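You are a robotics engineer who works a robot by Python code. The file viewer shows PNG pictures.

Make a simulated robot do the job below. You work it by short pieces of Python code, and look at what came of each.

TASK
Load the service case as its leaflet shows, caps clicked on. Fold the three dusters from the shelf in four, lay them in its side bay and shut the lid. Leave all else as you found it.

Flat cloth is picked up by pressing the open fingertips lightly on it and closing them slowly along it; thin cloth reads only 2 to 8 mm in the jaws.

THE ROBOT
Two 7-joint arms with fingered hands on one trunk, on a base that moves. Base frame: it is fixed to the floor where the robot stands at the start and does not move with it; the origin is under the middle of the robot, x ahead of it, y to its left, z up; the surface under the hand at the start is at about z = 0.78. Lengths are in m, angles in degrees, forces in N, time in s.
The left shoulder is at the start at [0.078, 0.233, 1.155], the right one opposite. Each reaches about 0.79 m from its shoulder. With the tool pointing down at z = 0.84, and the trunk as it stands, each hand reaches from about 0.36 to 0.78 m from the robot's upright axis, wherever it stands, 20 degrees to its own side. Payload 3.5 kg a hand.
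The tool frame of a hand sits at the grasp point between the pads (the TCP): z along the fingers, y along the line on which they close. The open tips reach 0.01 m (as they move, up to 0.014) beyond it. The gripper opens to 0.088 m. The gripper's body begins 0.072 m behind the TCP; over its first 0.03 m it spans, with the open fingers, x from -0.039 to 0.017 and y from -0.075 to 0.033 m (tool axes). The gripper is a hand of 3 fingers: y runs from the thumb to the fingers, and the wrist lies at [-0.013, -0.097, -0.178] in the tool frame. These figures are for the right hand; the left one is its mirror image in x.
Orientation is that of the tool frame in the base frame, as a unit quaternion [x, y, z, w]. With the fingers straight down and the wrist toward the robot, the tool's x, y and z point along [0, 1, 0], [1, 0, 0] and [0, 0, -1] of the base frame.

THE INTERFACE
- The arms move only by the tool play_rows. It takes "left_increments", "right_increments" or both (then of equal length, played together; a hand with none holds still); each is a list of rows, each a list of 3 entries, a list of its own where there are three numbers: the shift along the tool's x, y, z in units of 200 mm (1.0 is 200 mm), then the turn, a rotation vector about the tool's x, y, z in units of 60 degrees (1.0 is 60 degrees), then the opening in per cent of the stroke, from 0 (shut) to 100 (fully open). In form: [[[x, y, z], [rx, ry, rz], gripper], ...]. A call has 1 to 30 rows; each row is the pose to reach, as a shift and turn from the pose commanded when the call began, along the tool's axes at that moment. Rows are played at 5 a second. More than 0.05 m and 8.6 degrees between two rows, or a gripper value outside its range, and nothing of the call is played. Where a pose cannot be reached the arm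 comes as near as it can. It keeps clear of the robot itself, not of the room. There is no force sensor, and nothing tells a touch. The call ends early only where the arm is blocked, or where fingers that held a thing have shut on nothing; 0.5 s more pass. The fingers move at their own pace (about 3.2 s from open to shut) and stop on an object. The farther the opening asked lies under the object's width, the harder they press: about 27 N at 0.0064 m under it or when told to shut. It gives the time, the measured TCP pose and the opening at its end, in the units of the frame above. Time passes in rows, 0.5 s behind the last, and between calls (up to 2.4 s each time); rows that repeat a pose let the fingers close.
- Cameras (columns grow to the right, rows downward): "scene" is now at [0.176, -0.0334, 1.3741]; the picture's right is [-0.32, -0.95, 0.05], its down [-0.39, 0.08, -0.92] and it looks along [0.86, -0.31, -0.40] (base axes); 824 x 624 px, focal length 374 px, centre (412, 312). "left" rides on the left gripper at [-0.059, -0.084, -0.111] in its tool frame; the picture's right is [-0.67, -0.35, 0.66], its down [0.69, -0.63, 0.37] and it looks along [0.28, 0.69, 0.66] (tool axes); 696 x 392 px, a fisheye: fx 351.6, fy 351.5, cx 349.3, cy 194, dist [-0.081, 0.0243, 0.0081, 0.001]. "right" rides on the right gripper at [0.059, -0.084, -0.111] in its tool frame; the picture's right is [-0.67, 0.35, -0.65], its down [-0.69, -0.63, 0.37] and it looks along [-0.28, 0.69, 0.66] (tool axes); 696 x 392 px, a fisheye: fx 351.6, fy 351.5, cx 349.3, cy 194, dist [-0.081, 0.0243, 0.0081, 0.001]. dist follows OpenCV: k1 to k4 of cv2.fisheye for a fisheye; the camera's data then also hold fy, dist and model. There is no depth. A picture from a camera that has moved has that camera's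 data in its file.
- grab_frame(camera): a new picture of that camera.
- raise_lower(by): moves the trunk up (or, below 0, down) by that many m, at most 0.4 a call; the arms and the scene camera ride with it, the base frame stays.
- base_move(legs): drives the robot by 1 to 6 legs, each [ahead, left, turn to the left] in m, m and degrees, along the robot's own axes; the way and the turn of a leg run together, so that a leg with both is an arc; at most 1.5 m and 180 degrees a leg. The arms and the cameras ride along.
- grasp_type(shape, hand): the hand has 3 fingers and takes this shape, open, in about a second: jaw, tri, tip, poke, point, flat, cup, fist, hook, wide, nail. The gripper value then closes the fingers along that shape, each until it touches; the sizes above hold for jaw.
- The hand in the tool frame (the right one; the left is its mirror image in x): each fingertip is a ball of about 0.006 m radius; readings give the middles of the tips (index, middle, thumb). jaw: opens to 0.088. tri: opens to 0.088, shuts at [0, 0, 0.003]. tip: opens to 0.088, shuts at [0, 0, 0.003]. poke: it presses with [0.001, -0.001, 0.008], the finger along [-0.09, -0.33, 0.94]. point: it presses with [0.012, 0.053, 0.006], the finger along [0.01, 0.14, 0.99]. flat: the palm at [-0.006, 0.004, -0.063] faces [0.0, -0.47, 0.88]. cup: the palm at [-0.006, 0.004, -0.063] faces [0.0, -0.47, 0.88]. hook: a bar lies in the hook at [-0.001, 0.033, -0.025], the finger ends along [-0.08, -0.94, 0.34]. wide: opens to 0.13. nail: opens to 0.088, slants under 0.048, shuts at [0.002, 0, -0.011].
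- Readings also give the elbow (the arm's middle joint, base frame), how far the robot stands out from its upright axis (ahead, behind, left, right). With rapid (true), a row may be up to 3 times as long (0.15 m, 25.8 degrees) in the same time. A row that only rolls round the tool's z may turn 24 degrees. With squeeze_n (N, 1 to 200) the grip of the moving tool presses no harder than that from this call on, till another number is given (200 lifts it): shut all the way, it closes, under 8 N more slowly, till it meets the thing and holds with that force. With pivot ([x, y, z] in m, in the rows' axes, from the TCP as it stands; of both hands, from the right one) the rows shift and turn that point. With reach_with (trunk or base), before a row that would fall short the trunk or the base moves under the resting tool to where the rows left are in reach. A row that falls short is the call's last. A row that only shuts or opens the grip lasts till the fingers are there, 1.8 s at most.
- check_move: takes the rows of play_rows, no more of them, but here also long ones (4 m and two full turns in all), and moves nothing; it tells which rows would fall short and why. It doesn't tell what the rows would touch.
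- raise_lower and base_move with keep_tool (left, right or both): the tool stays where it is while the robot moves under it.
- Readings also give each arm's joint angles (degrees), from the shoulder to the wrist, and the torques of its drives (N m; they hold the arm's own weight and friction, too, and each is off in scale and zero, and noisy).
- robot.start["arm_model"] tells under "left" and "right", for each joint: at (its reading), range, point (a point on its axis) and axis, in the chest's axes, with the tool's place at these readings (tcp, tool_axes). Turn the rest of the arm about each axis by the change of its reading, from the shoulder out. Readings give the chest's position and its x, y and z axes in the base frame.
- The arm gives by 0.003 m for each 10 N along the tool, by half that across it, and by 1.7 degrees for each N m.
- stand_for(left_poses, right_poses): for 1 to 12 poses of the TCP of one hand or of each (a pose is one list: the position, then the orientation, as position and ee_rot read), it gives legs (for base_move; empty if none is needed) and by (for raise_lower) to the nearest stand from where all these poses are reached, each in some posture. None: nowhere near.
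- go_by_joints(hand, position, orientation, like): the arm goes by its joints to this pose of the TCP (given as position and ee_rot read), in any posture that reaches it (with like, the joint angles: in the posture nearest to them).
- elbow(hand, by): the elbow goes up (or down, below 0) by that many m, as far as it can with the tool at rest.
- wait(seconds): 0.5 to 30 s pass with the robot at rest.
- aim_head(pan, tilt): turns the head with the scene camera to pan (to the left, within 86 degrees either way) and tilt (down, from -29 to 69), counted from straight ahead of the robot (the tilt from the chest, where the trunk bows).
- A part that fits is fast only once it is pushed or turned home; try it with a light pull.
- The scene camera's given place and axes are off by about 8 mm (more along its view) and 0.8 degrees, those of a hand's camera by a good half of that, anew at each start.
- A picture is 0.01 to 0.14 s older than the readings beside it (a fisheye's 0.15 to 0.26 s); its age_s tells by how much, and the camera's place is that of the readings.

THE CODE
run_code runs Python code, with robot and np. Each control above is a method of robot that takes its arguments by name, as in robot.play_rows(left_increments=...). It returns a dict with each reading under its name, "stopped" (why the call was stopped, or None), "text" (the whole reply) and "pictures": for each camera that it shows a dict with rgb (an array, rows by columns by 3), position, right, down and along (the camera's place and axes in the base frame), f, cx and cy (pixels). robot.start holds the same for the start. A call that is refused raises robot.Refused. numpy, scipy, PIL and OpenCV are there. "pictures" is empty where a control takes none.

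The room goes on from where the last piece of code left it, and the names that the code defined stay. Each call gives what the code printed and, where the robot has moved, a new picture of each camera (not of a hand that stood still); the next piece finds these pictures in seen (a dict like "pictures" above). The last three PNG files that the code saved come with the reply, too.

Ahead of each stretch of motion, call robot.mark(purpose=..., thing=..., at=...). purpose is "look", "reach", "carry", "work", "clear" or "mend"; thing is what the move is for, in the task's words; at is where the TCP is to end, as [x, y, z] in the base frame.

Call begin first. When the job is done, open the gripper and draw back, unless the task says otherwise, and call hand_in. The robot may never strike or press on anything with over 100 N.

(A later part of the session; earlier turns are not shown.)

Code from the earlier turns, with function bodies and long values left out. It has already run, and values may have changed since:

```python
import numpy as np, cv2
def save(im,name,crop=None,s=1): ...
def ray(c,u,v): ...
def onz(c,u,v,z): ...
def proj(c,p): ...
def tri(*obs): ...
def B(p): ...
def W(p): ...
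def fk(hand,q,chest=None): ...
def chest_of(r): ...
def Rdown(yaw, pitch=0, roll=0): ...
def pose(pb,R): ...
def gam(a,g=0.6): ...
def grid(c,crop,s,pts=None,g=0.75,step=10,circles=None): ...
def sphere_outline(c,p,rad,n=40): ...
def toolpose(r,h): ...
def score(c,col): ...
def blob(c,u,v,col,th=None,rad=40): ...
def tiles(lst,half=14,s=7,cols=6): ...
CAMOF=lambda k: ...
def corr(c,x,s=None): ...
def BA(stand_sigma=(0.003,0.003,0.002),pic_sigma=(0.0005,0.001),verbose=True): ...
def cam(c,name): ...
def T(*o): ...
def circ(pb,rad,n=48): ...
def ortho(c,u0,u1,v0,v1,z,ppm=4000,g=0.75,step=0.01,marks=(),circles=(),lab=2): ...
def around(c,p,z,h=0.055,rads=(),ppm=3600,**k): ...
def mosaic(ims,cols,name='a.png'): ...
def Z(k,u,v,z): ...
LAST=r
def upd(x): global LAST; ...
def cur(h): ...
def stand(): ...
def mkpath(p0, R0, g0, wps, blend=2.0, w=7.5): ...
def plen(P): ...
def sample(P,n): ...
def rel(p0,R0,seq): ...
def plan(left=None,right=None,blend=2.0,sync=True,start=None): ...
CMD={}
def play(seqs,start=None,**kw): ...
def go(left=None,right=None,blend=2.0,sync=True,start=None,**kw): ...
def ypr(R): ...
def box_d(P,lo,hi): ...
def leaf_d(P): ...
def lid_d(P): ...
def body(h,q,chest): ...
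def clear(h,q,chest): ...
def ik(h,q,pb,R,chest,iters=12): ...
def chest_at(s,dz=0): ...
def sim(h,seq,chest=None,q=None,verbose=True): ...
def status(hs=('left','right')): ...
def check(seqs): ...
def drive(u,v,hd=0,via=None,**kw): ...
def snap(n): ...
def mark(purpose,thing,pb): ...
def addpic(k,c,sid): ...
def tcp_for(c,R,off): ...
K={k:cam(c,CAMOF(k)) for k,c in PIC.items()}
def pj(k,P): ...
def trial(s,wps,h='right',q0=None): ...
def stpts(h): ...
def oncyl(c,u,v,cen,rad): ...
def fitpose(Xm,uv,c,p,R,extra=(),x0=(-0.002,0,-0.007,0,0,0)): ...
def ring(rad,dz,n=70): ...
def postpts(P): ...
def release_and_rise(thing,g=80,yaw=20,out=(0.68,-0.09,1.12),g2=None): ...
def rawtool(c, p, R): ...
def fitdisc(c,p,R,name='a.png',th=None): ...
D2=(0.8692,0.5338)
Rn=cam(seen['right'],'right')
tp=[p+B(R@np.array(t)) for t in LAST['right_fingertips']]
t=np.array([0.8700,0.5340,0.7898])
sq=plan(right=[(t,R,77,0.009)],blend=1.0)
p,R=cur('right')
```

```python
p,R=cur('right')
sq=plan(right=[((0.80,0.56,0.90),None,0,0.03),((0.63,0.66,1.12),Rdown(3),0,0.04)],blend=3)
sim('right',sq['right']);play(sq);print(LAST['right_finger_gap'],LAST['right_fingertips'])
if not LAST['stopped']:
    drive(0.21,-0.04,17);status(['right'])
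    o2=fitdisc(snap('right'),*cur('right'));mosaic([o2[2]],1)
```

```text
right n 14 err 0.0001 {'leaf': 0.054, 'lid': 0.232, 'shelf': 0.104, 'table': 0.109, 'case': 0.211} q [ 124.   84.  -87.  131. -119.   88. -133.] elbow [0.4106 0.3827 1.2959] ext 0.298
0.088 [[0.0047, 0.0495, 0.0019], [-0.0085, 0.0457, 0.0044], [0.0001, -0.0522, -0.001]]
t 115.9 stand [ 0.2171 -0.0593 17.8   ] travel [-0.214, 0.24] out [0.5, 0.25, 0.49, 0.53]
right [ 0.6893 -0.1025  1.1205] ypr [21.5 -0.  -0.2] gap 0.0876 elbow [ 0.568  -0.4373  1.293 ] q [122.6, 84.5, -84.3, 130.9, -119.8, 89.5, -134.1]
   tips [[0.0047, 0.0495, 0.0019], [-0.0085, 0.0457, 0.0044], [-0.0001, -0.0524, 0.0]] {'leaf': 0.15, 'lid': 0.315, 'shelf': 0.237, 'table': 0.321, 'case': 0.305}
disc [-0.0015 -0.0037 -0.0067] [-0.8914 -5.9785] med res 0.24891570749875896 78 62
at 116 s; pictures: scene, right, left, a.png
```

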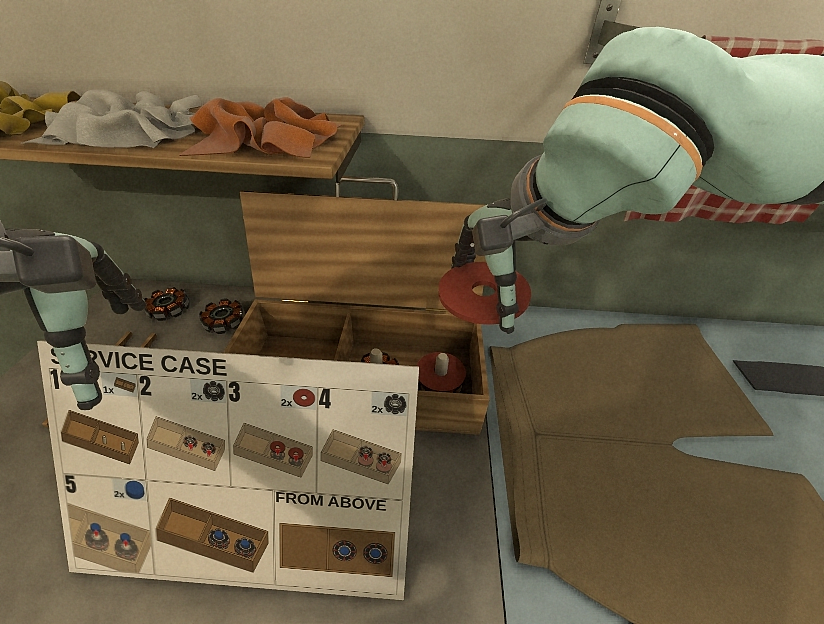

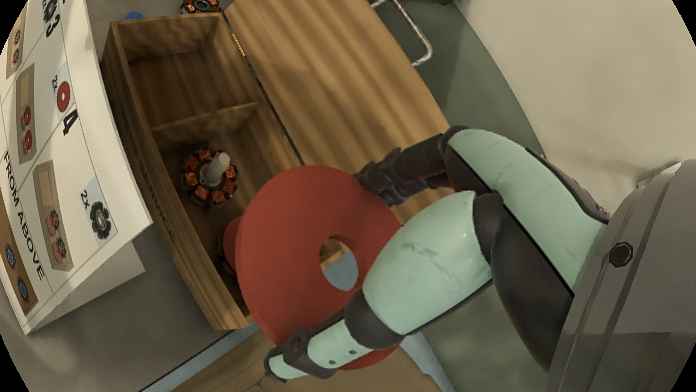

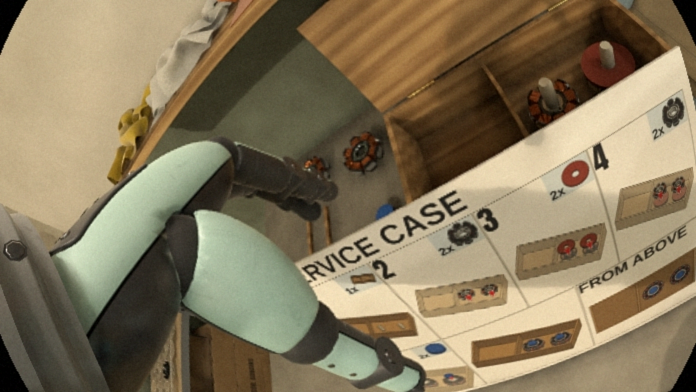

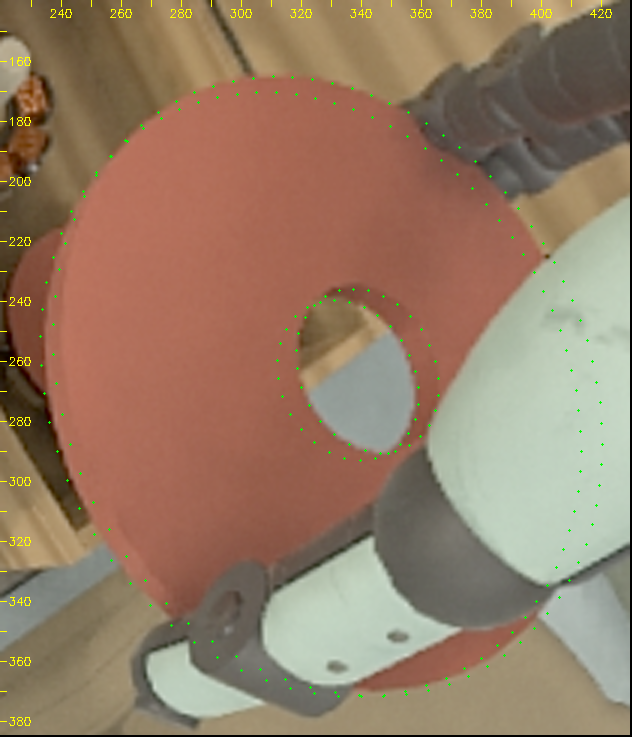

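```python
PL=np.array([0.8315,0.0292])
R=Rdown(36);off=np.array([-0.0025,-0.0008,-0.0037])
p=tcp_for((*PL,0.879),R,off)
sq=plan(right=[((0.80,-0.015,1.04),R,0,0.04),((p[0],p[1],0.93),R,0,0.032),(p,R,0,0.016)],blend=2.5)
sim('right',sq['right']);play(sq);status(['right'])
```

```text
right n 14 err 0.0001 {'leaf': 0.048, 'lid': 0.097, 'shelf': 0.096, 'table': 0.15, 'case': 0.05} q [  91.   47.  -91.   87. -134.   53. -135.] elbow [ 0.6666 -0.2898  1.1491] ext 0.464
t 119.0 stand [ 0.2171 -0.0593 17.8   ] travel [-0.214, 0.24] out [0.68, 0.25, 0.49, 0.43]
right [0.8312 0.0308 0.8754] ypr [35.7  0.2  0.1] gap 0.0876 elbow [ 0.6665 -0.2948  1.149 ] q [91.1, 48.1, -90.7, 88.9, -135.4, 53.6, -134.5]
   tips [[0.0047, 0.0495, 0.0019], [-0.0085, 0.0457, 0.0044], [-0.0001, -0.0524, 0.0]] {'leaf': 0.045, 'lid': 0.101, 'shelf': 0.122, 'table': 0.153, 'case': 0.053}
at 119 s; pictures: scene, right
```

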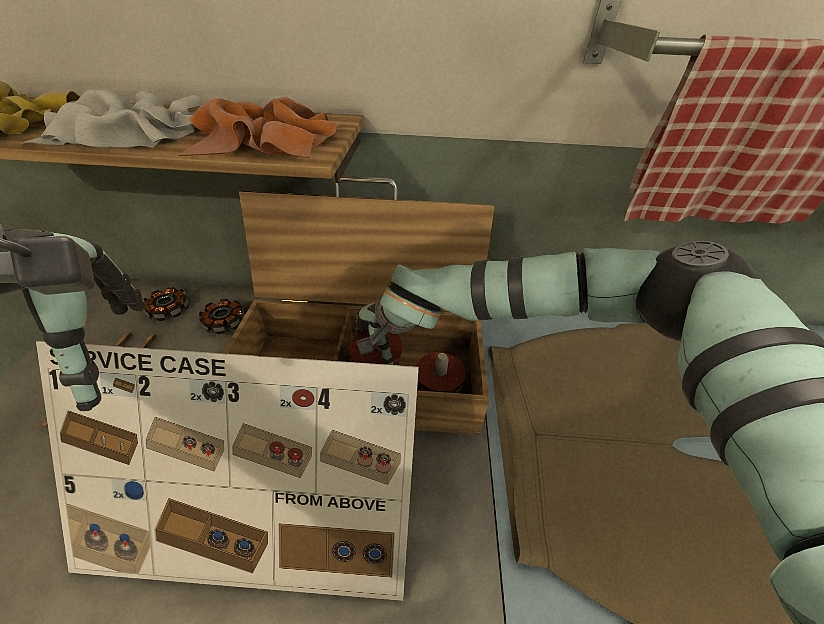

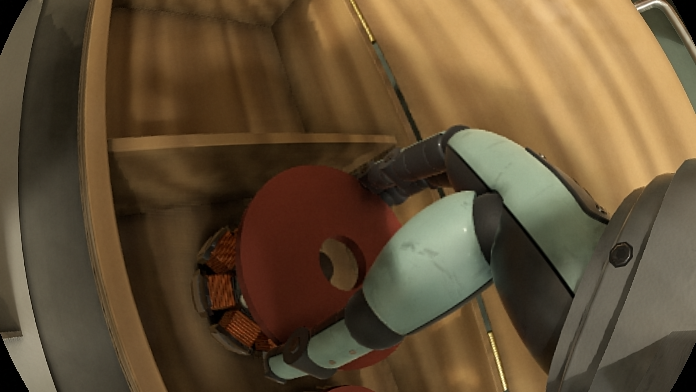

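```python
Rn=cam(seen['right'],'right');Ln=snap('left');p,R=cur('right')
h=p+B(R@off);print('disc centre',h,'post',PL)
al=np.vstack([circ(h,0.012,24),circ(h,0.046,70),circ((*PL,0.8655),0.008,16)])
mosaic([grid(Rn,(220,140,430,385),3,pj(Rn,al),g=0.5),grid(Ln,(490,20,600,130),6,pj(Ln,al),g=0.6)],2)
```

```text
disc centre [0.832  0.0283 0.8791] post [0.8315 0.0292]
at 119 s; pictures: a.png
```

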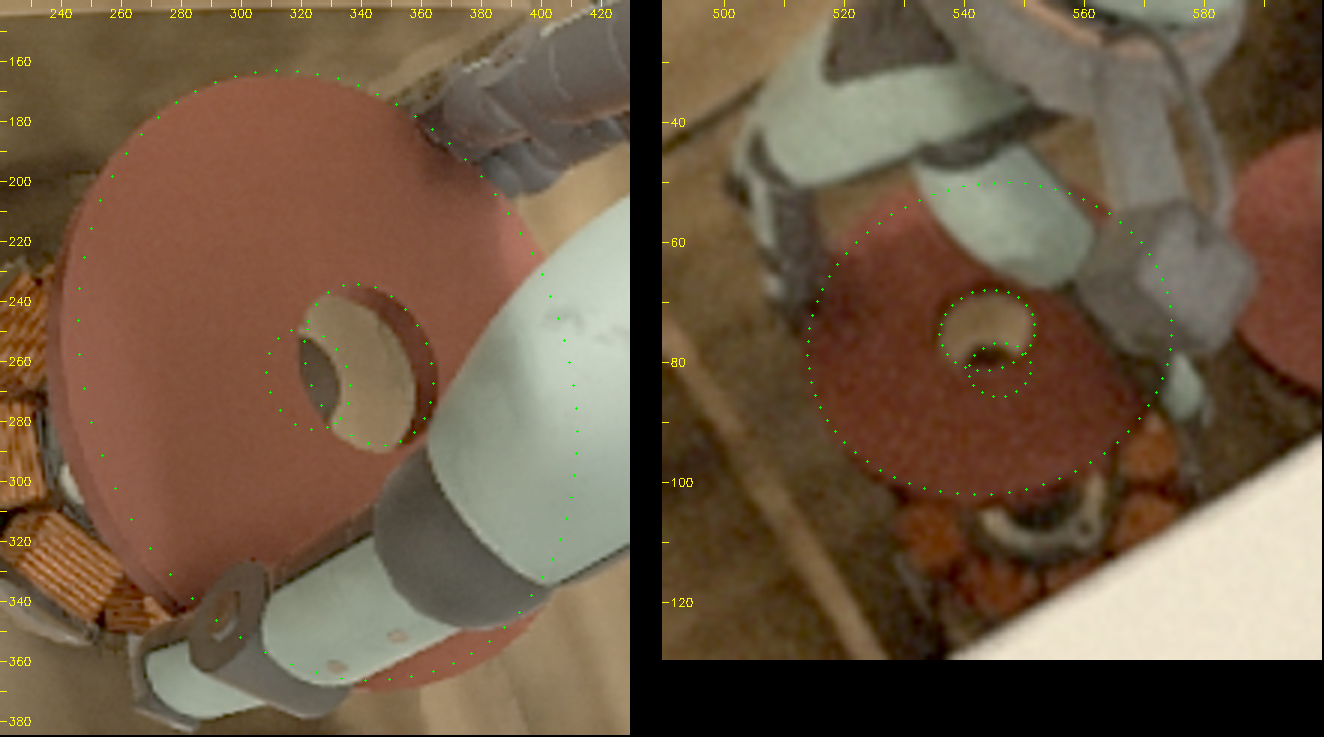

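```python
p,R=cur('right');t=p+[-0.0008,0.0014,0]
go(right=[((t[0],t[1],0.871),R,0,0.005),((t[0],t[1],0.846),R,0,0.006)],blend=1.0);status(['right']);print(LAST['right_joint torques'])
```

```text
t 120.7 stand [ 0.2171 -0.0592 17.8   ] travel [-0.214, 0.24] out [0.68, 0.25, 0.49, 0.42]
right [0.8304 0.0342 0.8487] ypr [35.9  0.5  0.1] gap 0.0794 elbow [ 0.6659 -0.2888  1.132 ] q [88.3, 45.9, -91.2, 86.7, -138.4, 51.4, -132.3]
   tips [[0.0052, 0.0495, 0.0022], [-0.009, 0.0443, 0.0029], [0.0002, -0.0497, 0.0002]] {'leaf': 0.045, 'lid': 0.093, 'shelf': 0.139, 'table': 0.126, 'case': 0.026}
[8.68, 3.37, 2.7, 0.17, 0.43, 0.79, -0.03]
at 121 s; pictures: scene, right
```

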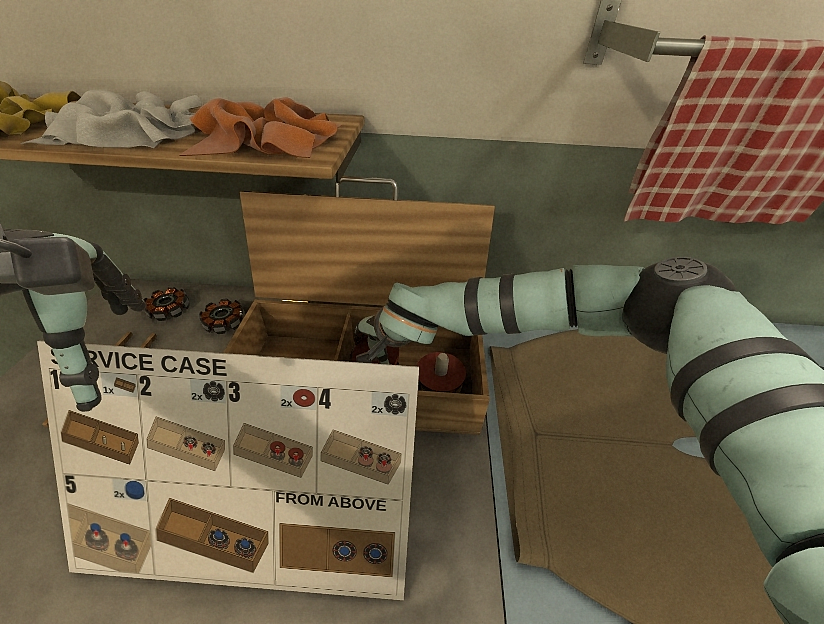

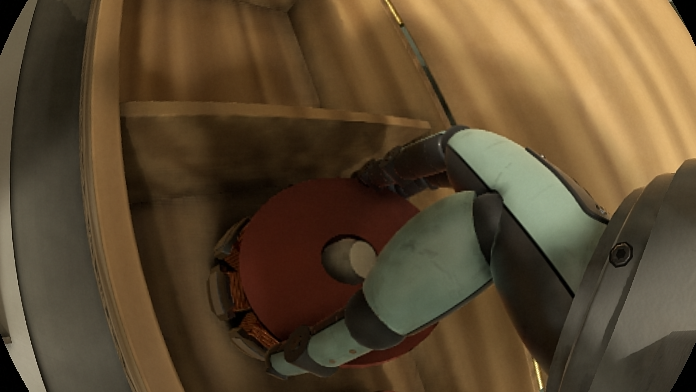

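```python
mark('clear','second red disc',(0.68,-0.09,1.12))
p0,R0_=CMD['right'];t=p0+[0,-0.001,0.005]
play({'right':[(t,R0_,72),(t,R0_,81),(t,R0_,81)]},start={'right':(p0,R0_)});status(['right']);print(LAST['right_joint torques'])
```

```text
t 123.2 stand [ 0.2171 -0.0593 17.8   ] travel [-0.214, 0.24] out [0.68, 0.25, 0.49, 0.43]
right [0.83   0.0307 0.8506] ypr [35.7  0.4  0.1] gap 0.1082 elbow [ 0.6662 -0.2918  1.134 ] q [88.6, 46.5, -91.2, 87.4, -138.1, 51.8, -132.5]
   tips [[0.0054, 0.0577, -0.003], [-0.0095, 0.0581, -0.0019], [0.0007, -0.0588, -0.0028]] {'leaf': 0.045, 'lid': 0.094, 'shelf': 0.138, 'table': 0.129, 'case': 0.029}
[12.79, 3.8, 6.02, 0.26, -0.25, -0.17, 0.09]
at 123 s; pictures: scene, right
```

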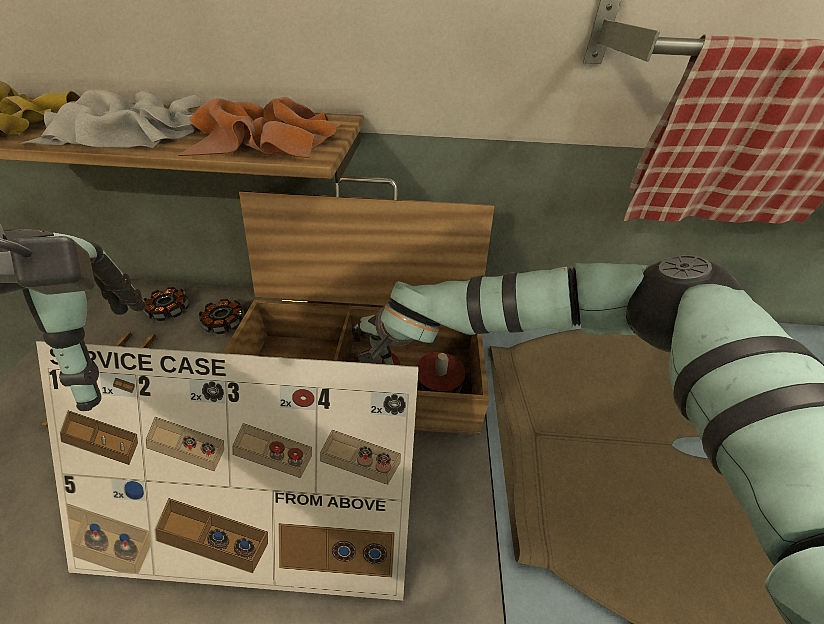

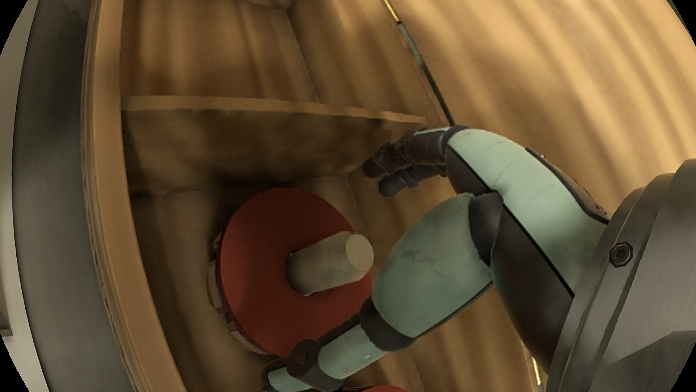

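```python
addpic('R11',seen['right'],6)
p,R=cur('right')
go(right=[((p[0],p[1],0.94),None,81,0.03),((0.79,-0.02,1.05),Rdown(26),81,0.045),((0.68,-0.09,1.12),Rdown(18),81,0.045)],blend=1.5);status(['right'])
def trunk_gap(s,front=0.125,hw=0.15):
    a=np.radians(s[2]);M=np.array([[np.cos(a),-np.sin(a)],[np.sin(a),np.cos(a)]])
    P=np.array([[front,y] for y in np.linspace(-hw,hw,13)]+[[x,-hw] for x in np.linspace(-0.1,front,8)])@M.T+s[:2]
    edge=0.4016+(P[:,1]+0.164)*0.0196
    d=np.hypot(np.maximum(edge-P[:,0],0),np.maximum(P[:,1]-0.735,0));return d.min()
def quiet(s,wps,h='right',q0=None):
    ch=chest_at(s);q=LAST[h+'_joint angles'] if q0 is None else q0;p0,R0_,_,_=fk(h,q,ch)
    P=mkpath(B(p0),R0_,0,wps);mn={};em=0
    for p,R,g in sample(P,plen(P)):
        q,e=ik(h,q,p,R,ch,6);em=max(em,e)
        for k,v in clear(h,q,ch).items(): mn[k]=min(mn.get(k,9),v)
    pts=fk(h,q,ch)[2];return em,mn,q,np.linalg.norm(pts[5]-pts[1])
import itertools
for nm,c,yaws in (('C',(1.007,0.526),(9.5,-35.5)),('D',(0.98,0.386),(-35.5,)),('cap2',(0.822,0.368),(-30,-55))):
    out=[]
    for s in itertools.product((0.2,0.23,0.26,0.3,0.34),(0.76,0.82,0.88,0.94),(0,12,24)):
        if trunk_gap(np.array(s))<0.025: continue
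        for yaw in yaws:
            em,mn,q,ext=quiet(s,[((0.78,0.56,0.92),Rdown(yaw),0,.06),((*c,0.86),None,0,.06),((*c,0.797),None,0,.04)])
            if em<0.003 and ext<0.578: out.append((round(mn['leaf'],3),s,yaw,round(ext,3),np.round(q),round(mn['shelf'],3),round(mn['lid'],3),round(mn['case'],3)))
    print(nm)
    for o in sorted(out,key=lambda o:-o[0])[:9]: print(o)
```

```text
t 125.9 stand [ 0.2171 -0.0593 17.8   ] travel [-0.214, 0.24] out [0.5, 0.25, 0.49, 0.52]
right [ 0.6816 -0.0899  1.1214] ypr [18.2 -0.3 -0.1] gap 0.1082 elbow [ 0.5764 -0.4195  1.301 ] q [124.3, 80.5, -84.6, 130.7, -121.4, 93.3, -129.2]
   tips [[0.0054, 0.0577, -0.003], [-0.0095, 0.0581, -0.0019], [0.0007, -0.0588, -0.0028]] {'leaf': 0.145, 'lid': 0.324, 'shelf': 0.233, 'table': 0.321, 'case': 0.308}
C
(np.float64(0.149), (0.23, 0.94, 24), -35.5, np.float64(0.577), array([  72.,   68., -113.,   35.,  -86.,   36., -134.]), np.float64(0.035), np.float64(0.218), np.float64(0.217))
(np.float64(0.128), (0.3, 0.94, 12), -35.5, np.float64(0.544), array([  79.,   67., -106.,   57., -120.,   43., -112.]), np.float64(0.034), np.float64(0.218), np.float64(0.217))
(np.float64(0.126), (0.23, 0.88, 24), -35.5, np.float64(0.562), array([  75.,   69., -109.,   47., -108.,   42., -116.]), np.float64(0.034), np.float64(0.218), np.float64(0.217))
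(np.float64(0.109), (0.34, 0.94, 0), -35.5, np.float64(0.546), array([  80.,   54.,  -98.,   56., -129.,   50., -116.]), np.float64(0.042), np.float64(0.218), np.float64(0.217))
(np.float64(0.107), (0.26, 0.88, 12), -35.5, np.float64(0.568), array([  77.,   54.,  -98.,   43., -121.,   50., -121.]), np.float64(0.042), np.float64(0.218), np.float64(0.217))
(np.float64(0.08), (0.2, 0.76, 24), -35.5, np.float64(0.577), array([  76.,   53.,  -96.,   35., -121.,   56., -119.]), np.float64(0.043), np.float64(0.218), np.float64(0.217))
D
(np.float64(0.086), (0.3, 0.94, 12), -35.5, np.float64(0.575), array([  69.,   70., -104.,   37.,  -83.,   31., -149.]), np.float64(0.048), np.float64(0.076), np.float64(0.074))
(np.float64(0.065), (0.34, 0.94, 0), -35.5, np.float64(0.572), array([  74.,   60.,  -97.,   40., -102.,   37., -143.]), np.float64(0.048), np.float64(0.076), np.float64(0.074))
(np.float64(0.021), (0.2, 0.76, 24), -35.5, np.float64(0.569), array([  70.,   69., -100.,   42., -108.,   43., -124.]), np.float64(0.049), np.float64(0.076), np.float64(0.074))
(np.float64(0.002), (0.23, 0.76, 12), -35.5, np.float64(0.574), array([  75.,   54.,  -93.,   38., -120.,   50., -127.]), np.float64(0.05), np.float64(0.076), np.float64(0.074))
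cap2
(np.float64(0.046), (0.2, 0.94, 24), -55, np.float64(0.525), array([  74.,   94., -130.,   66., -106.,   26.,  -94.]), np.float64(0.086), np.float64(0.135), np.float64(0.063))
(np.float64(0.045), (0.23, 0.94, 24), -55, np.float64(0.504), array([  81.,   98., -138.,   74., -119.,   25.,  -80.]), np.float64(0.086), np.float64(0.135), np.float64(0.063))
(np.float64(0.031), (0.2, 0.94, 0), -55, np.float64(0.57), array([  73.,   60.,  -93.,   41., -121.,   51., -122.]), np.float64(0.086), np.float64(0.135), np.float64(0.063))
(np.float64(0.031), (0.2, 0.94, 12), -55, np.float64(0.54), array([  70.,   81., -105.,   59., -117.,   42., -107.]), np.float64(0.086), np.float64(0.135), np.float64(0.063))
(np.float64(0.027), (0.23, 0.94, 12), -55, np.float64(0.517), array([  72.,   86., -109.,   69., -123.,   41.,  -97.]), np.float64(0.086), np.float64(0.135), np.float64(0.063))
(np.float64(0.025), (0.26, 0.94, 12), -55, np.float64(0.494), array([  74.,   91., -114.,   77., -130.,   41.,  -89.]), np.float64(0.086), np.float64(0.135), np.float64(0.063))
(np.float64(0.024), (0.2, 0.88, 24), -55, np.float64(0.492), array([  76.,   96., -122.,   78., -127.,   39.,  -82.]), np.float64(0.086), np.float64(0.135), np.float64(0.063))
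(np.float64(0.024), (0.23, 0.88, 24), -55, np.float64(0.469), array([  80.,  100., -128.,   86., -135.,   40.,  -74.]), np.float64(0.086), np.float64(0.135), np.float64(0.063))
(np.float64(0.024), (0.3, 0.94, 12), -55, np.float64(0.465), array([  78.,   97., -121.,   87., -139.,   40.,  -80.]), np.float64(0.081), np.float64(0.135), np.float64(0.063))
at 126 s; pictures: scene, right
```

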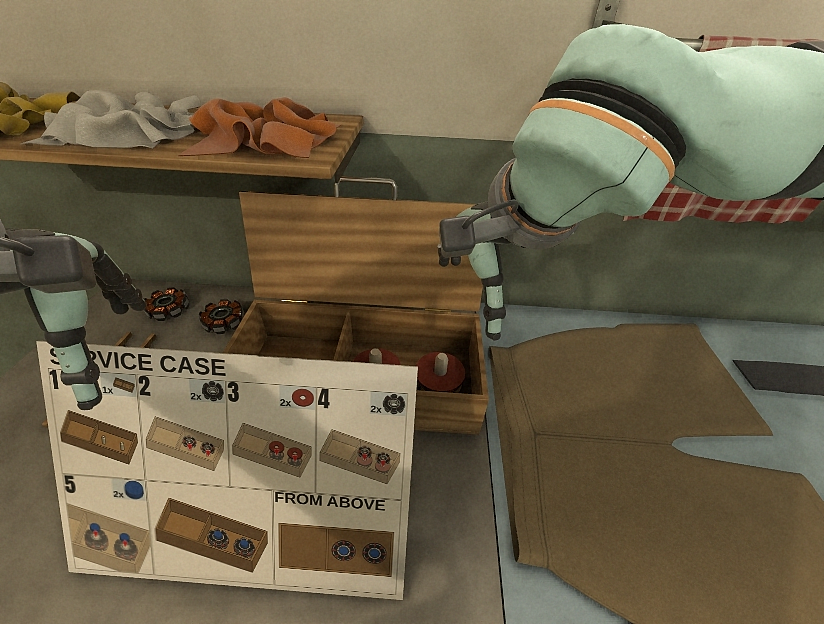

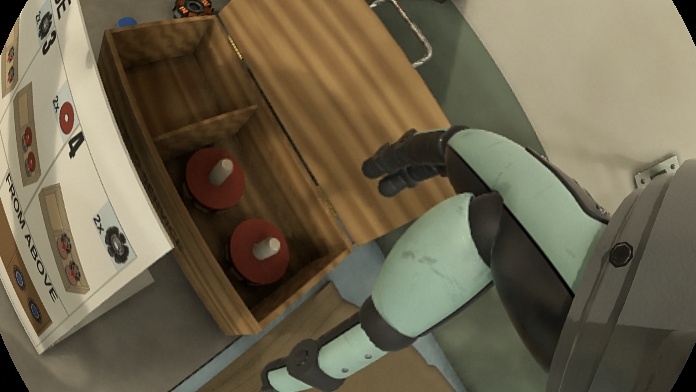

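```python
addpic('R12',seen['right'],6)
mosaic([grid(K['C2'],(0,320,150,540),3,g=0.55),grid(K['C4'],(0,470,100,620),4,g=0.55),grid(K['C1'],(60,0,240,400),2,g=0.55)],3)
```

```text
at 126 s; pictures: a.png
```

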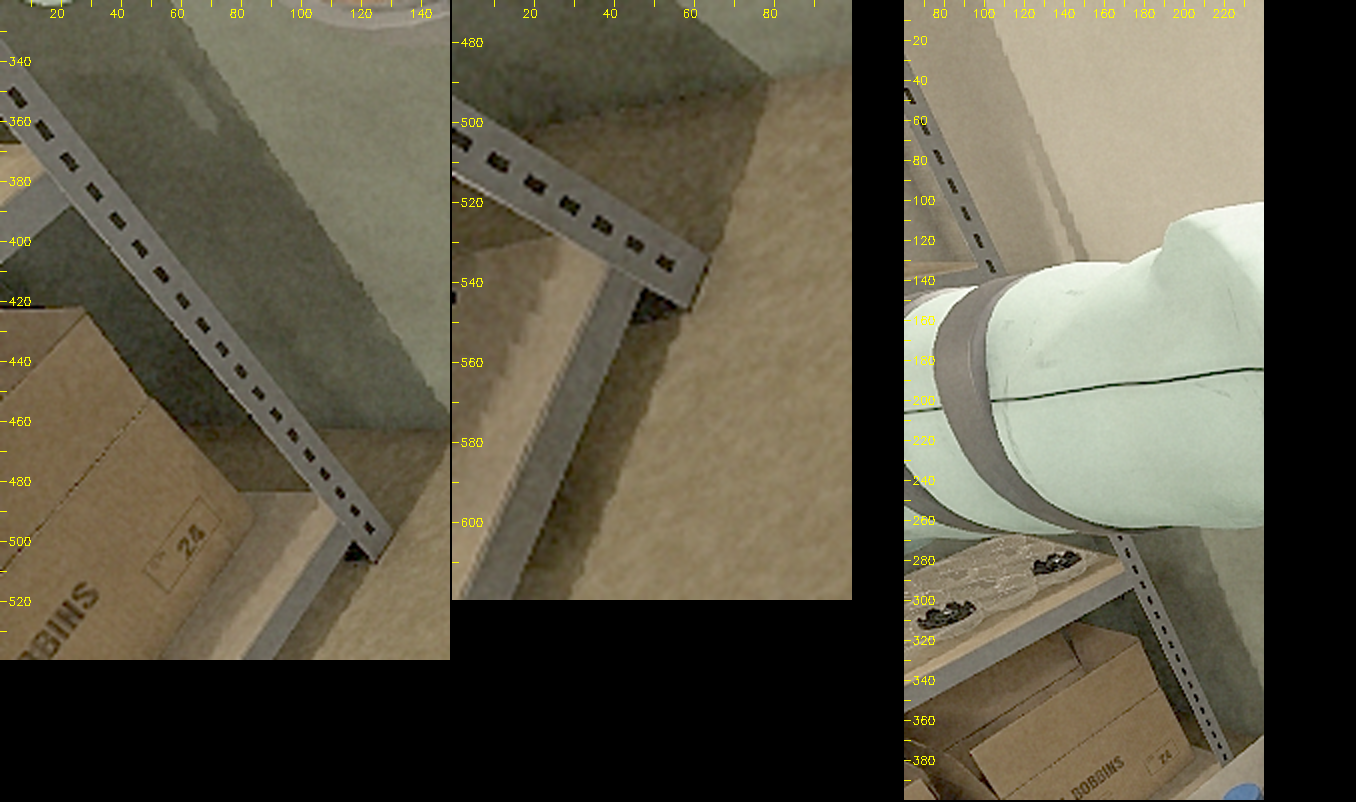

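```python
Cc=(1.007,0.526)
mark('reach','third stator',(*Cc,0.797))
drive(0.235,0.87,21,via=[(0.19,0.64,18)])
status(['right'])
R=Rdown(-35.5);p=tcp_for((*Cc,0.845),R,(-0.0015,0,0))
sq=plan(right=[((0.78,0.62,0.92),Rdown(-10),81,0.045),((0.96,0.55,0.87),R,81,0.04),(p,R,81,0.025)])
q=sim('right',sq['right']);sim('right',[(p-[0,0,0.05],R,0)],q=q);check(sq)
```

```text
t 131.6 stand [ 0.2409  0.8565 21.1   ] travel [-0.214, 0.24] out [0.5, 0.25, 0.49, 0.52]
right [0.7011 0.8585 1.1211] ypr [21.7 -0.4 -0.2] gap 0.1082 elbow [0.6161 0.523  1.301 ] q [124.2, 80.6, -84.6, 130.7, -121.4, 93.4, -129.3]
   tips [[0.0054, 0.0577, -0.003], [-0.0095, 0.0581, -0.0019], [0.0007, -0.0588, -0.0028]] {'leaf': 0.237, 'lid': 0.443, 'shelf': 0.174, 'table': 0.319, 'case': 0.439}
right n 17 err 0.0001 {'leaf': 0.118, 'lid': 0.219, 'shelf': 0.039, 'table': 0.12, 'case': 0.224} q [  81.   71. -103.   55. -119.   53. -117.] elbow [0.6651 0.5281 1.1441] ext 0.548
right n 1 err 0.0000 {'leaf': 0.119, 'lid': 0.22, 'shelf': 0.082, 'table': 0.07, 'case': 0.218} q [  75.   65. -102.   47. -117.   47. -115.] elbow [0.6703 0.5437 1.1088] ext 0.561
every row is in reach
right fingertips at the last pose, as now bent (base frame): [[1.1, 0.4, 0.848], [1.091, 0.388, 0.847], [1.008, 0.472, 0.848]]
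at 132 s; pictures: scene, right, left
```

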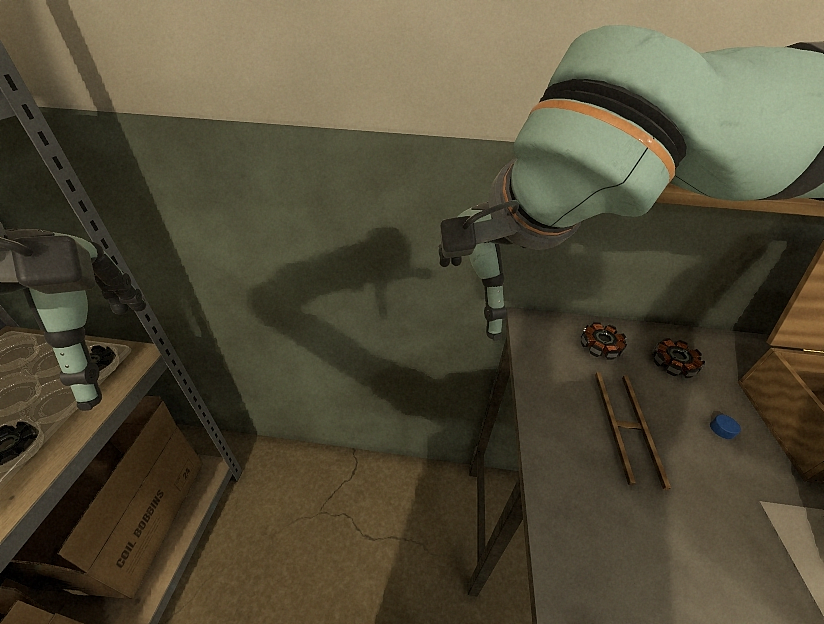

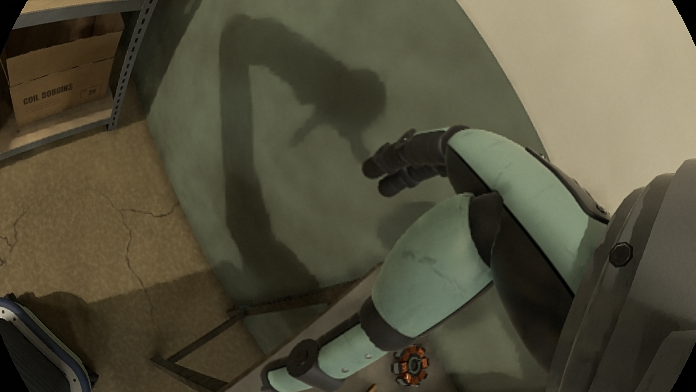

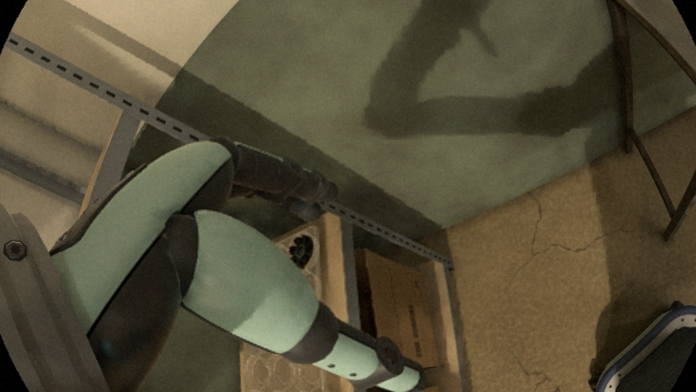

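```python
addpic('C13',seen['scene'],7);addpic('L13',seen['left'],7)
mosaic([around(K['C13'],Cc,0.806,rads=(0.0165,0.043),g=0.6),around(K['C13'],(0.98,0.386),0.806,rads=(0.0165,0.043),g=0.6),around(K['C13'],(0.822,0.368),0.80,rads=(0.018,),g=0.6),
 grid(K['C13'],(0,410,50,475),6,g=0.5),grid(K['L5'],(625,90,680,140),7,g=0.6),grid(K['R12'],(85,215,145,275),6,g=0.6)],3)
```

```text
at 132 s; pictures: a.png
```

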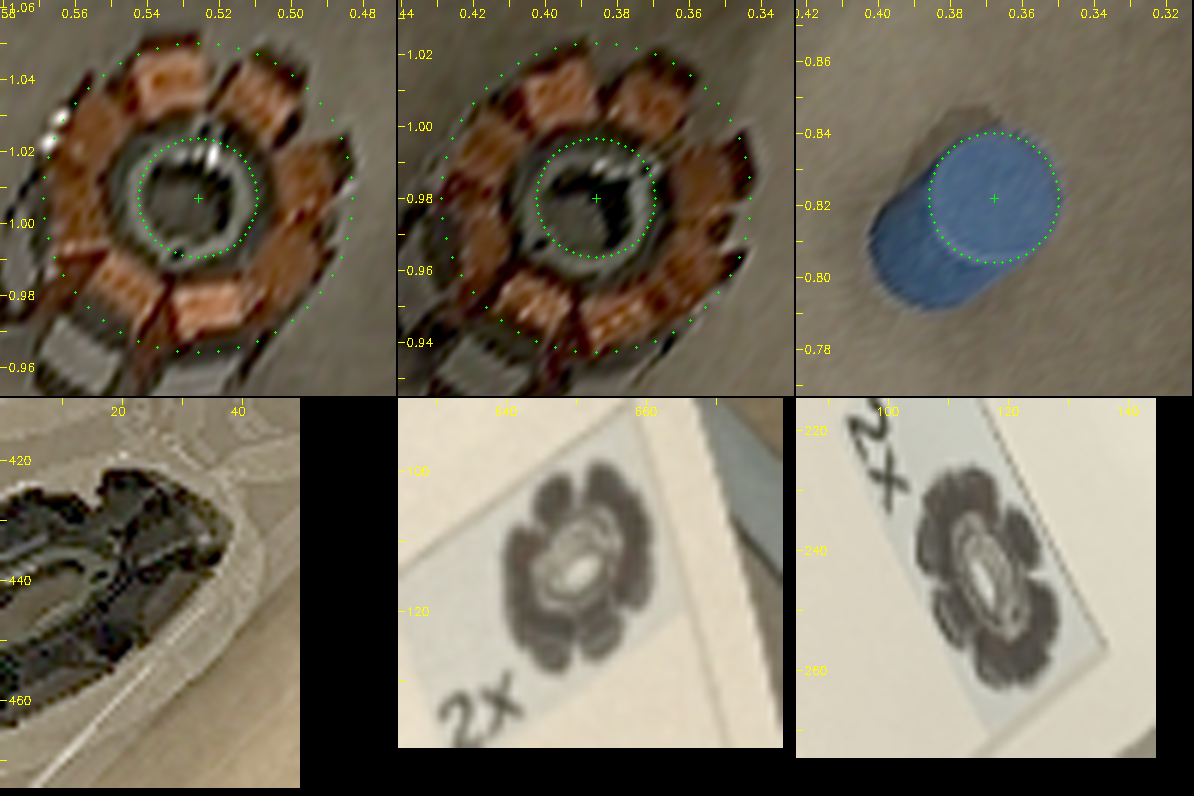

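```python
Cc=(1.0065,0.527)
R=Rdown(-33);p=tcp_for((*Cc,0.84),R,(-0.002,0,0))
sq=plan(right=[((0.78,0.62,0.92),Rdown(-10),81,0.045),((0.965,0.548,0.865),R,81,0.04),(p,R,81,0.025)])
q=sim('right',sq['right']);play(sq);status(['right'])
```

```text
right n 17 err 0.0001 {'leaf': 0.116, 'lid': 0.219, 'shelf': 0.042, 'table': 0.115, 'case': 0.223} q [  80.   71. -103.   55. -118.   50. -118.] elbow [0.6644 0.5268 1.1426] ext 0.547
t 136.1 stand [ 0.2408  0.8563 21.1   ] travel [-0.214, 0.24] out [0.65, 0.25, 0.49, 0.65]
right [1.0086 0.529  0.8398] ypr [-33.    0.1   0.1] gap 0.1082 elbow [0.6615 0.5211 1.144 ] q [79.8, 71.9, -101.1, 56.9, -120.1, 51.2, -117.7]
   tips [[0.0054, 0.0577, -0.003], [-0.0095, 0.0581, -0.0019], [0.0007, -0.0588, -0.0028]] {'leaf': 0.114, 'lid': 0.218, 'shelf': 0.048, 'table': 0.118, 'case': 0.222}
at 136 s; pictures: scene, right
```

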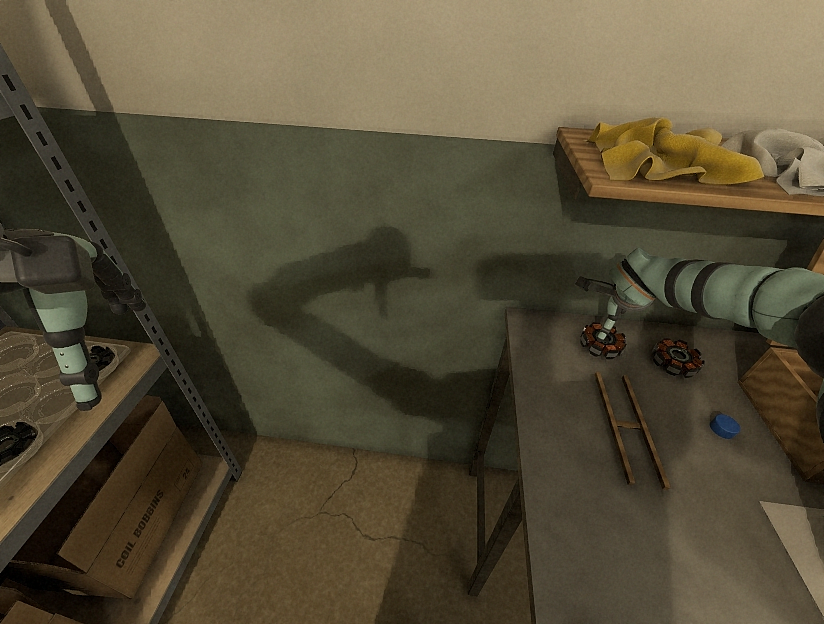

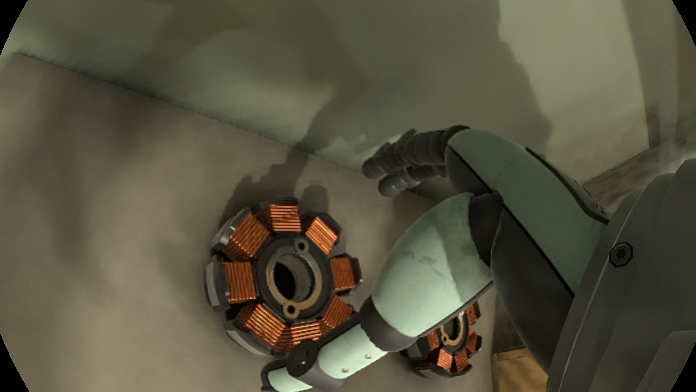

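```python
Rn=cam(seen['right'],'right');p,R=cur('right')
tp=[p+B(R@np.array(t)) for t in LAST['right_fingertips']];print(tp)
mosaic([ortho(Rn,0.94,1.075,0.46,0.595,0.806,4500,marks=[Cc]+tp,circles=[(*Cc,0.0165),(*Cc,0.043)],g=0.55)],1)
```

```text
[array([1.0599, 0.5021, 0.8429]), array([1.0522, 0.4894, 0.8417]), array([0.9597, 0.5616, 0.8425])]
at 136 s; pictures: a.png
```

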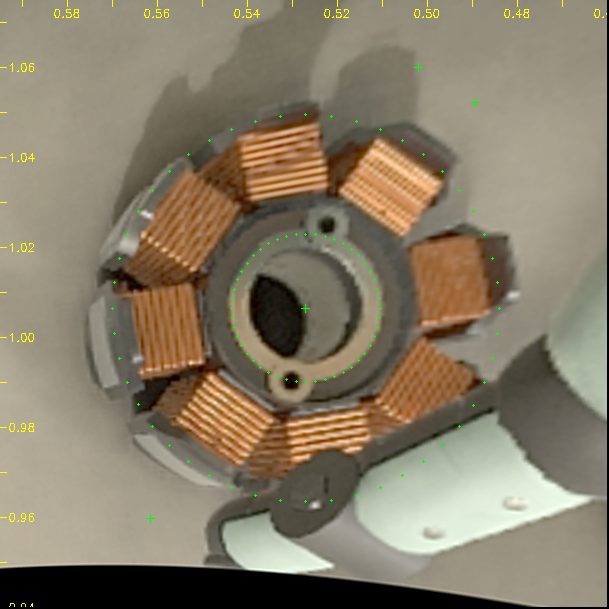

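```python
R=Rdown(-35.5);t=tcp_for((1.0078,0.5262,0.796),R,(-0.0015,0,0))
sq=plan(right=[((t[0],t[1],0.82),R,80,0.014),(t,R,79,0.014)],blend=1.0);sq['right']+=[(t,R,79),(t,R,0),(t,R,0)]
play(sq,squeeze_n=25);status(['right'])
G2=snap('right');Gp=cur('right')
if LAST['right_finger_gap']>0.075:
    mark('carry','third stator',(0.828,-0.087,0.845))
    p,R=cur('right')
    sq=plan(right=[(p+[-0.003,0,0.035],None,0,0.018),((0.80,0.62,0.90),Rdown(-12),0,0.035),((0.67,0.80,1.12),Rdown(20),0,0.042)],blend=2.5)
    sim('right',sq['right']);play(sq);status(['right'])
```

```text
t 139.3 stand [ 0.2408  0.8563 21.1   ] travel [-0.214, 0.24] out [0.63, 0.25, 0.49, 0.65]
right [1.0088 0.5272 0.7988] ypr [-35.6   0.    0.4] gap 0.0799 elbow [0.6681 0.5368 1.114 ] q [74.9, 66.3, -100.4, 49.6, -119.3, 48.3, -114.5]
   tips [[0.0058, 0.0371, 0.0059], [-0.0114, 0.0479, 0.0036], [0.0005, -0.0464, 0.0018]] {'leaf': 0.114, 'lid': 0.218, 'shelf': 0.078, 'table': 0.077, 'case': 0.216}
right n 19 err 0.0002 {'leaf': 0.109, 'lid': 0.219, 'shelf': 0.054, 'table': 0.078, 'case': 0.218} q [ 125.   93.  -83.  141. -119.   95. -131.] elbow [0.5791 0.4678 1.2876] ext 0.251
t 144.2 stand [ 0.2408  0.8563 21.1   ] travel [-0.214, 0.24] out [0.48, 0.25, 0.49, 0.55]
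right [0.6704 0.8012 1.1176] ypr [20.  -0.3 -0.4] gap 0.0876 elbow [0.5798 0.4695 1.289 ] q [125.8, 93.0, -83.4, 141.3, -118.9, 95.5, -130.6]
   tips [[0.0046, 0.0356, 0.0065], [-0.0098, 0.0486, 0.004], [0.0, -0.0468, 0.0022]] {'leaf': 0.211, 'lid': 0.445, 'shelf': 0.176, 'table': 0.32, 'case': 0.415}
at 144 s; pictures: scene, right
```

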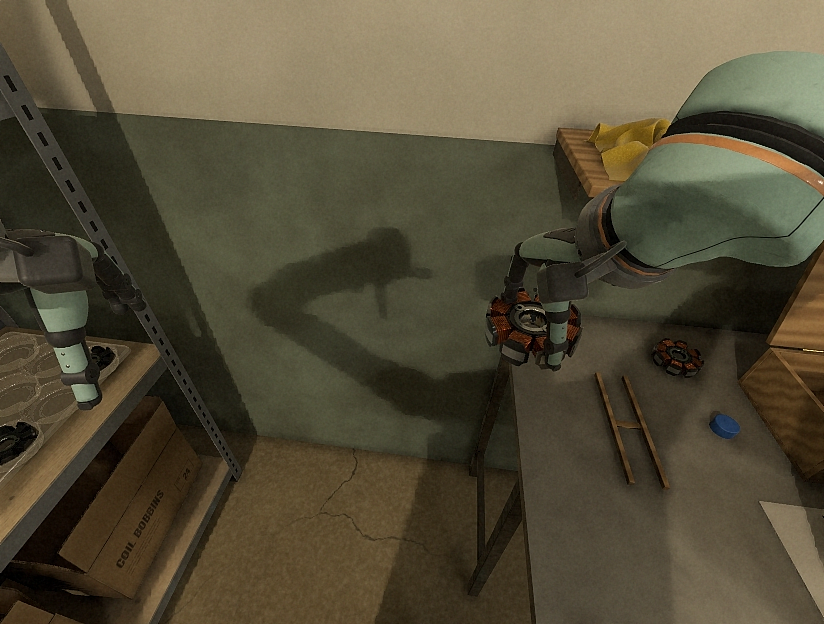

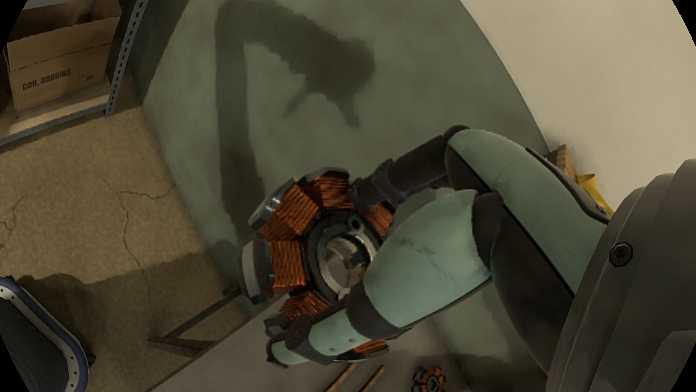

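```python
drive(0.21,-0.045,17,via=[(0.19,0.66,18)]);status(['right'])
Rn=snap('right');Cn=snap('scene');p,R=cur('right')
hG=np.array([-0.002,0.0,Gp[0][2]-0.806])
def stview(c,p,R,x,Q=np.eye(3)):
    ring=lambda rad,dz,n:np.array([W(p)+R@(x+Q@[rad*np.cos(t),rad*np.sin(t),dz]) for t in np.linspace(0,2*np.pi,n,endpoint=False)])
    return pj(c,np.vstack([ring(0.0165,0,30),ring(0.043,0.007,70),ring(0.043,0.018,70)]))
u0,v0=pj(Cn,W(p)).astype(int)
mosaic([grid(G2,(225,150,425,375),3,stview(G2,*Gp,hG),g=0.55),grid(Rn,(225,150,425,375),3,stview(Rn,p,R,hG),g=0.55),grid(Cn,(u0-55,v0-50,u0+55,v0+50),6,stview(Cn,p,R,hG),g=0.55)],3)
```

```text
t 149.7 stand [ 0.2096 -0.0415 18.2   ] travel [-0.215, 0.24] out [0.48, 0.25, 0.49, 0.55]
right [ 0.6403 -0.1239  1.1174] ypr [16.8 -0.4 -0.3] gap 0.0878 elbow [ 0.5309 -0.4497  1.289 ] q [125.8, 93.0, -83.4, 141.4, -119.0, 95.4, -130.6]
   tips [[0.0046, 0.0356, 0.0065], [-0.0098, 0.0486, 0.004], [-0.0014, -0.0459, 0.0021]] {'leaf': 0.158, 'lid': 0.361, 'shelf': 0.285, 'table': 0.323, 'case': 0.316}
at 150 s; pictures: scene, right, left, a.png
```

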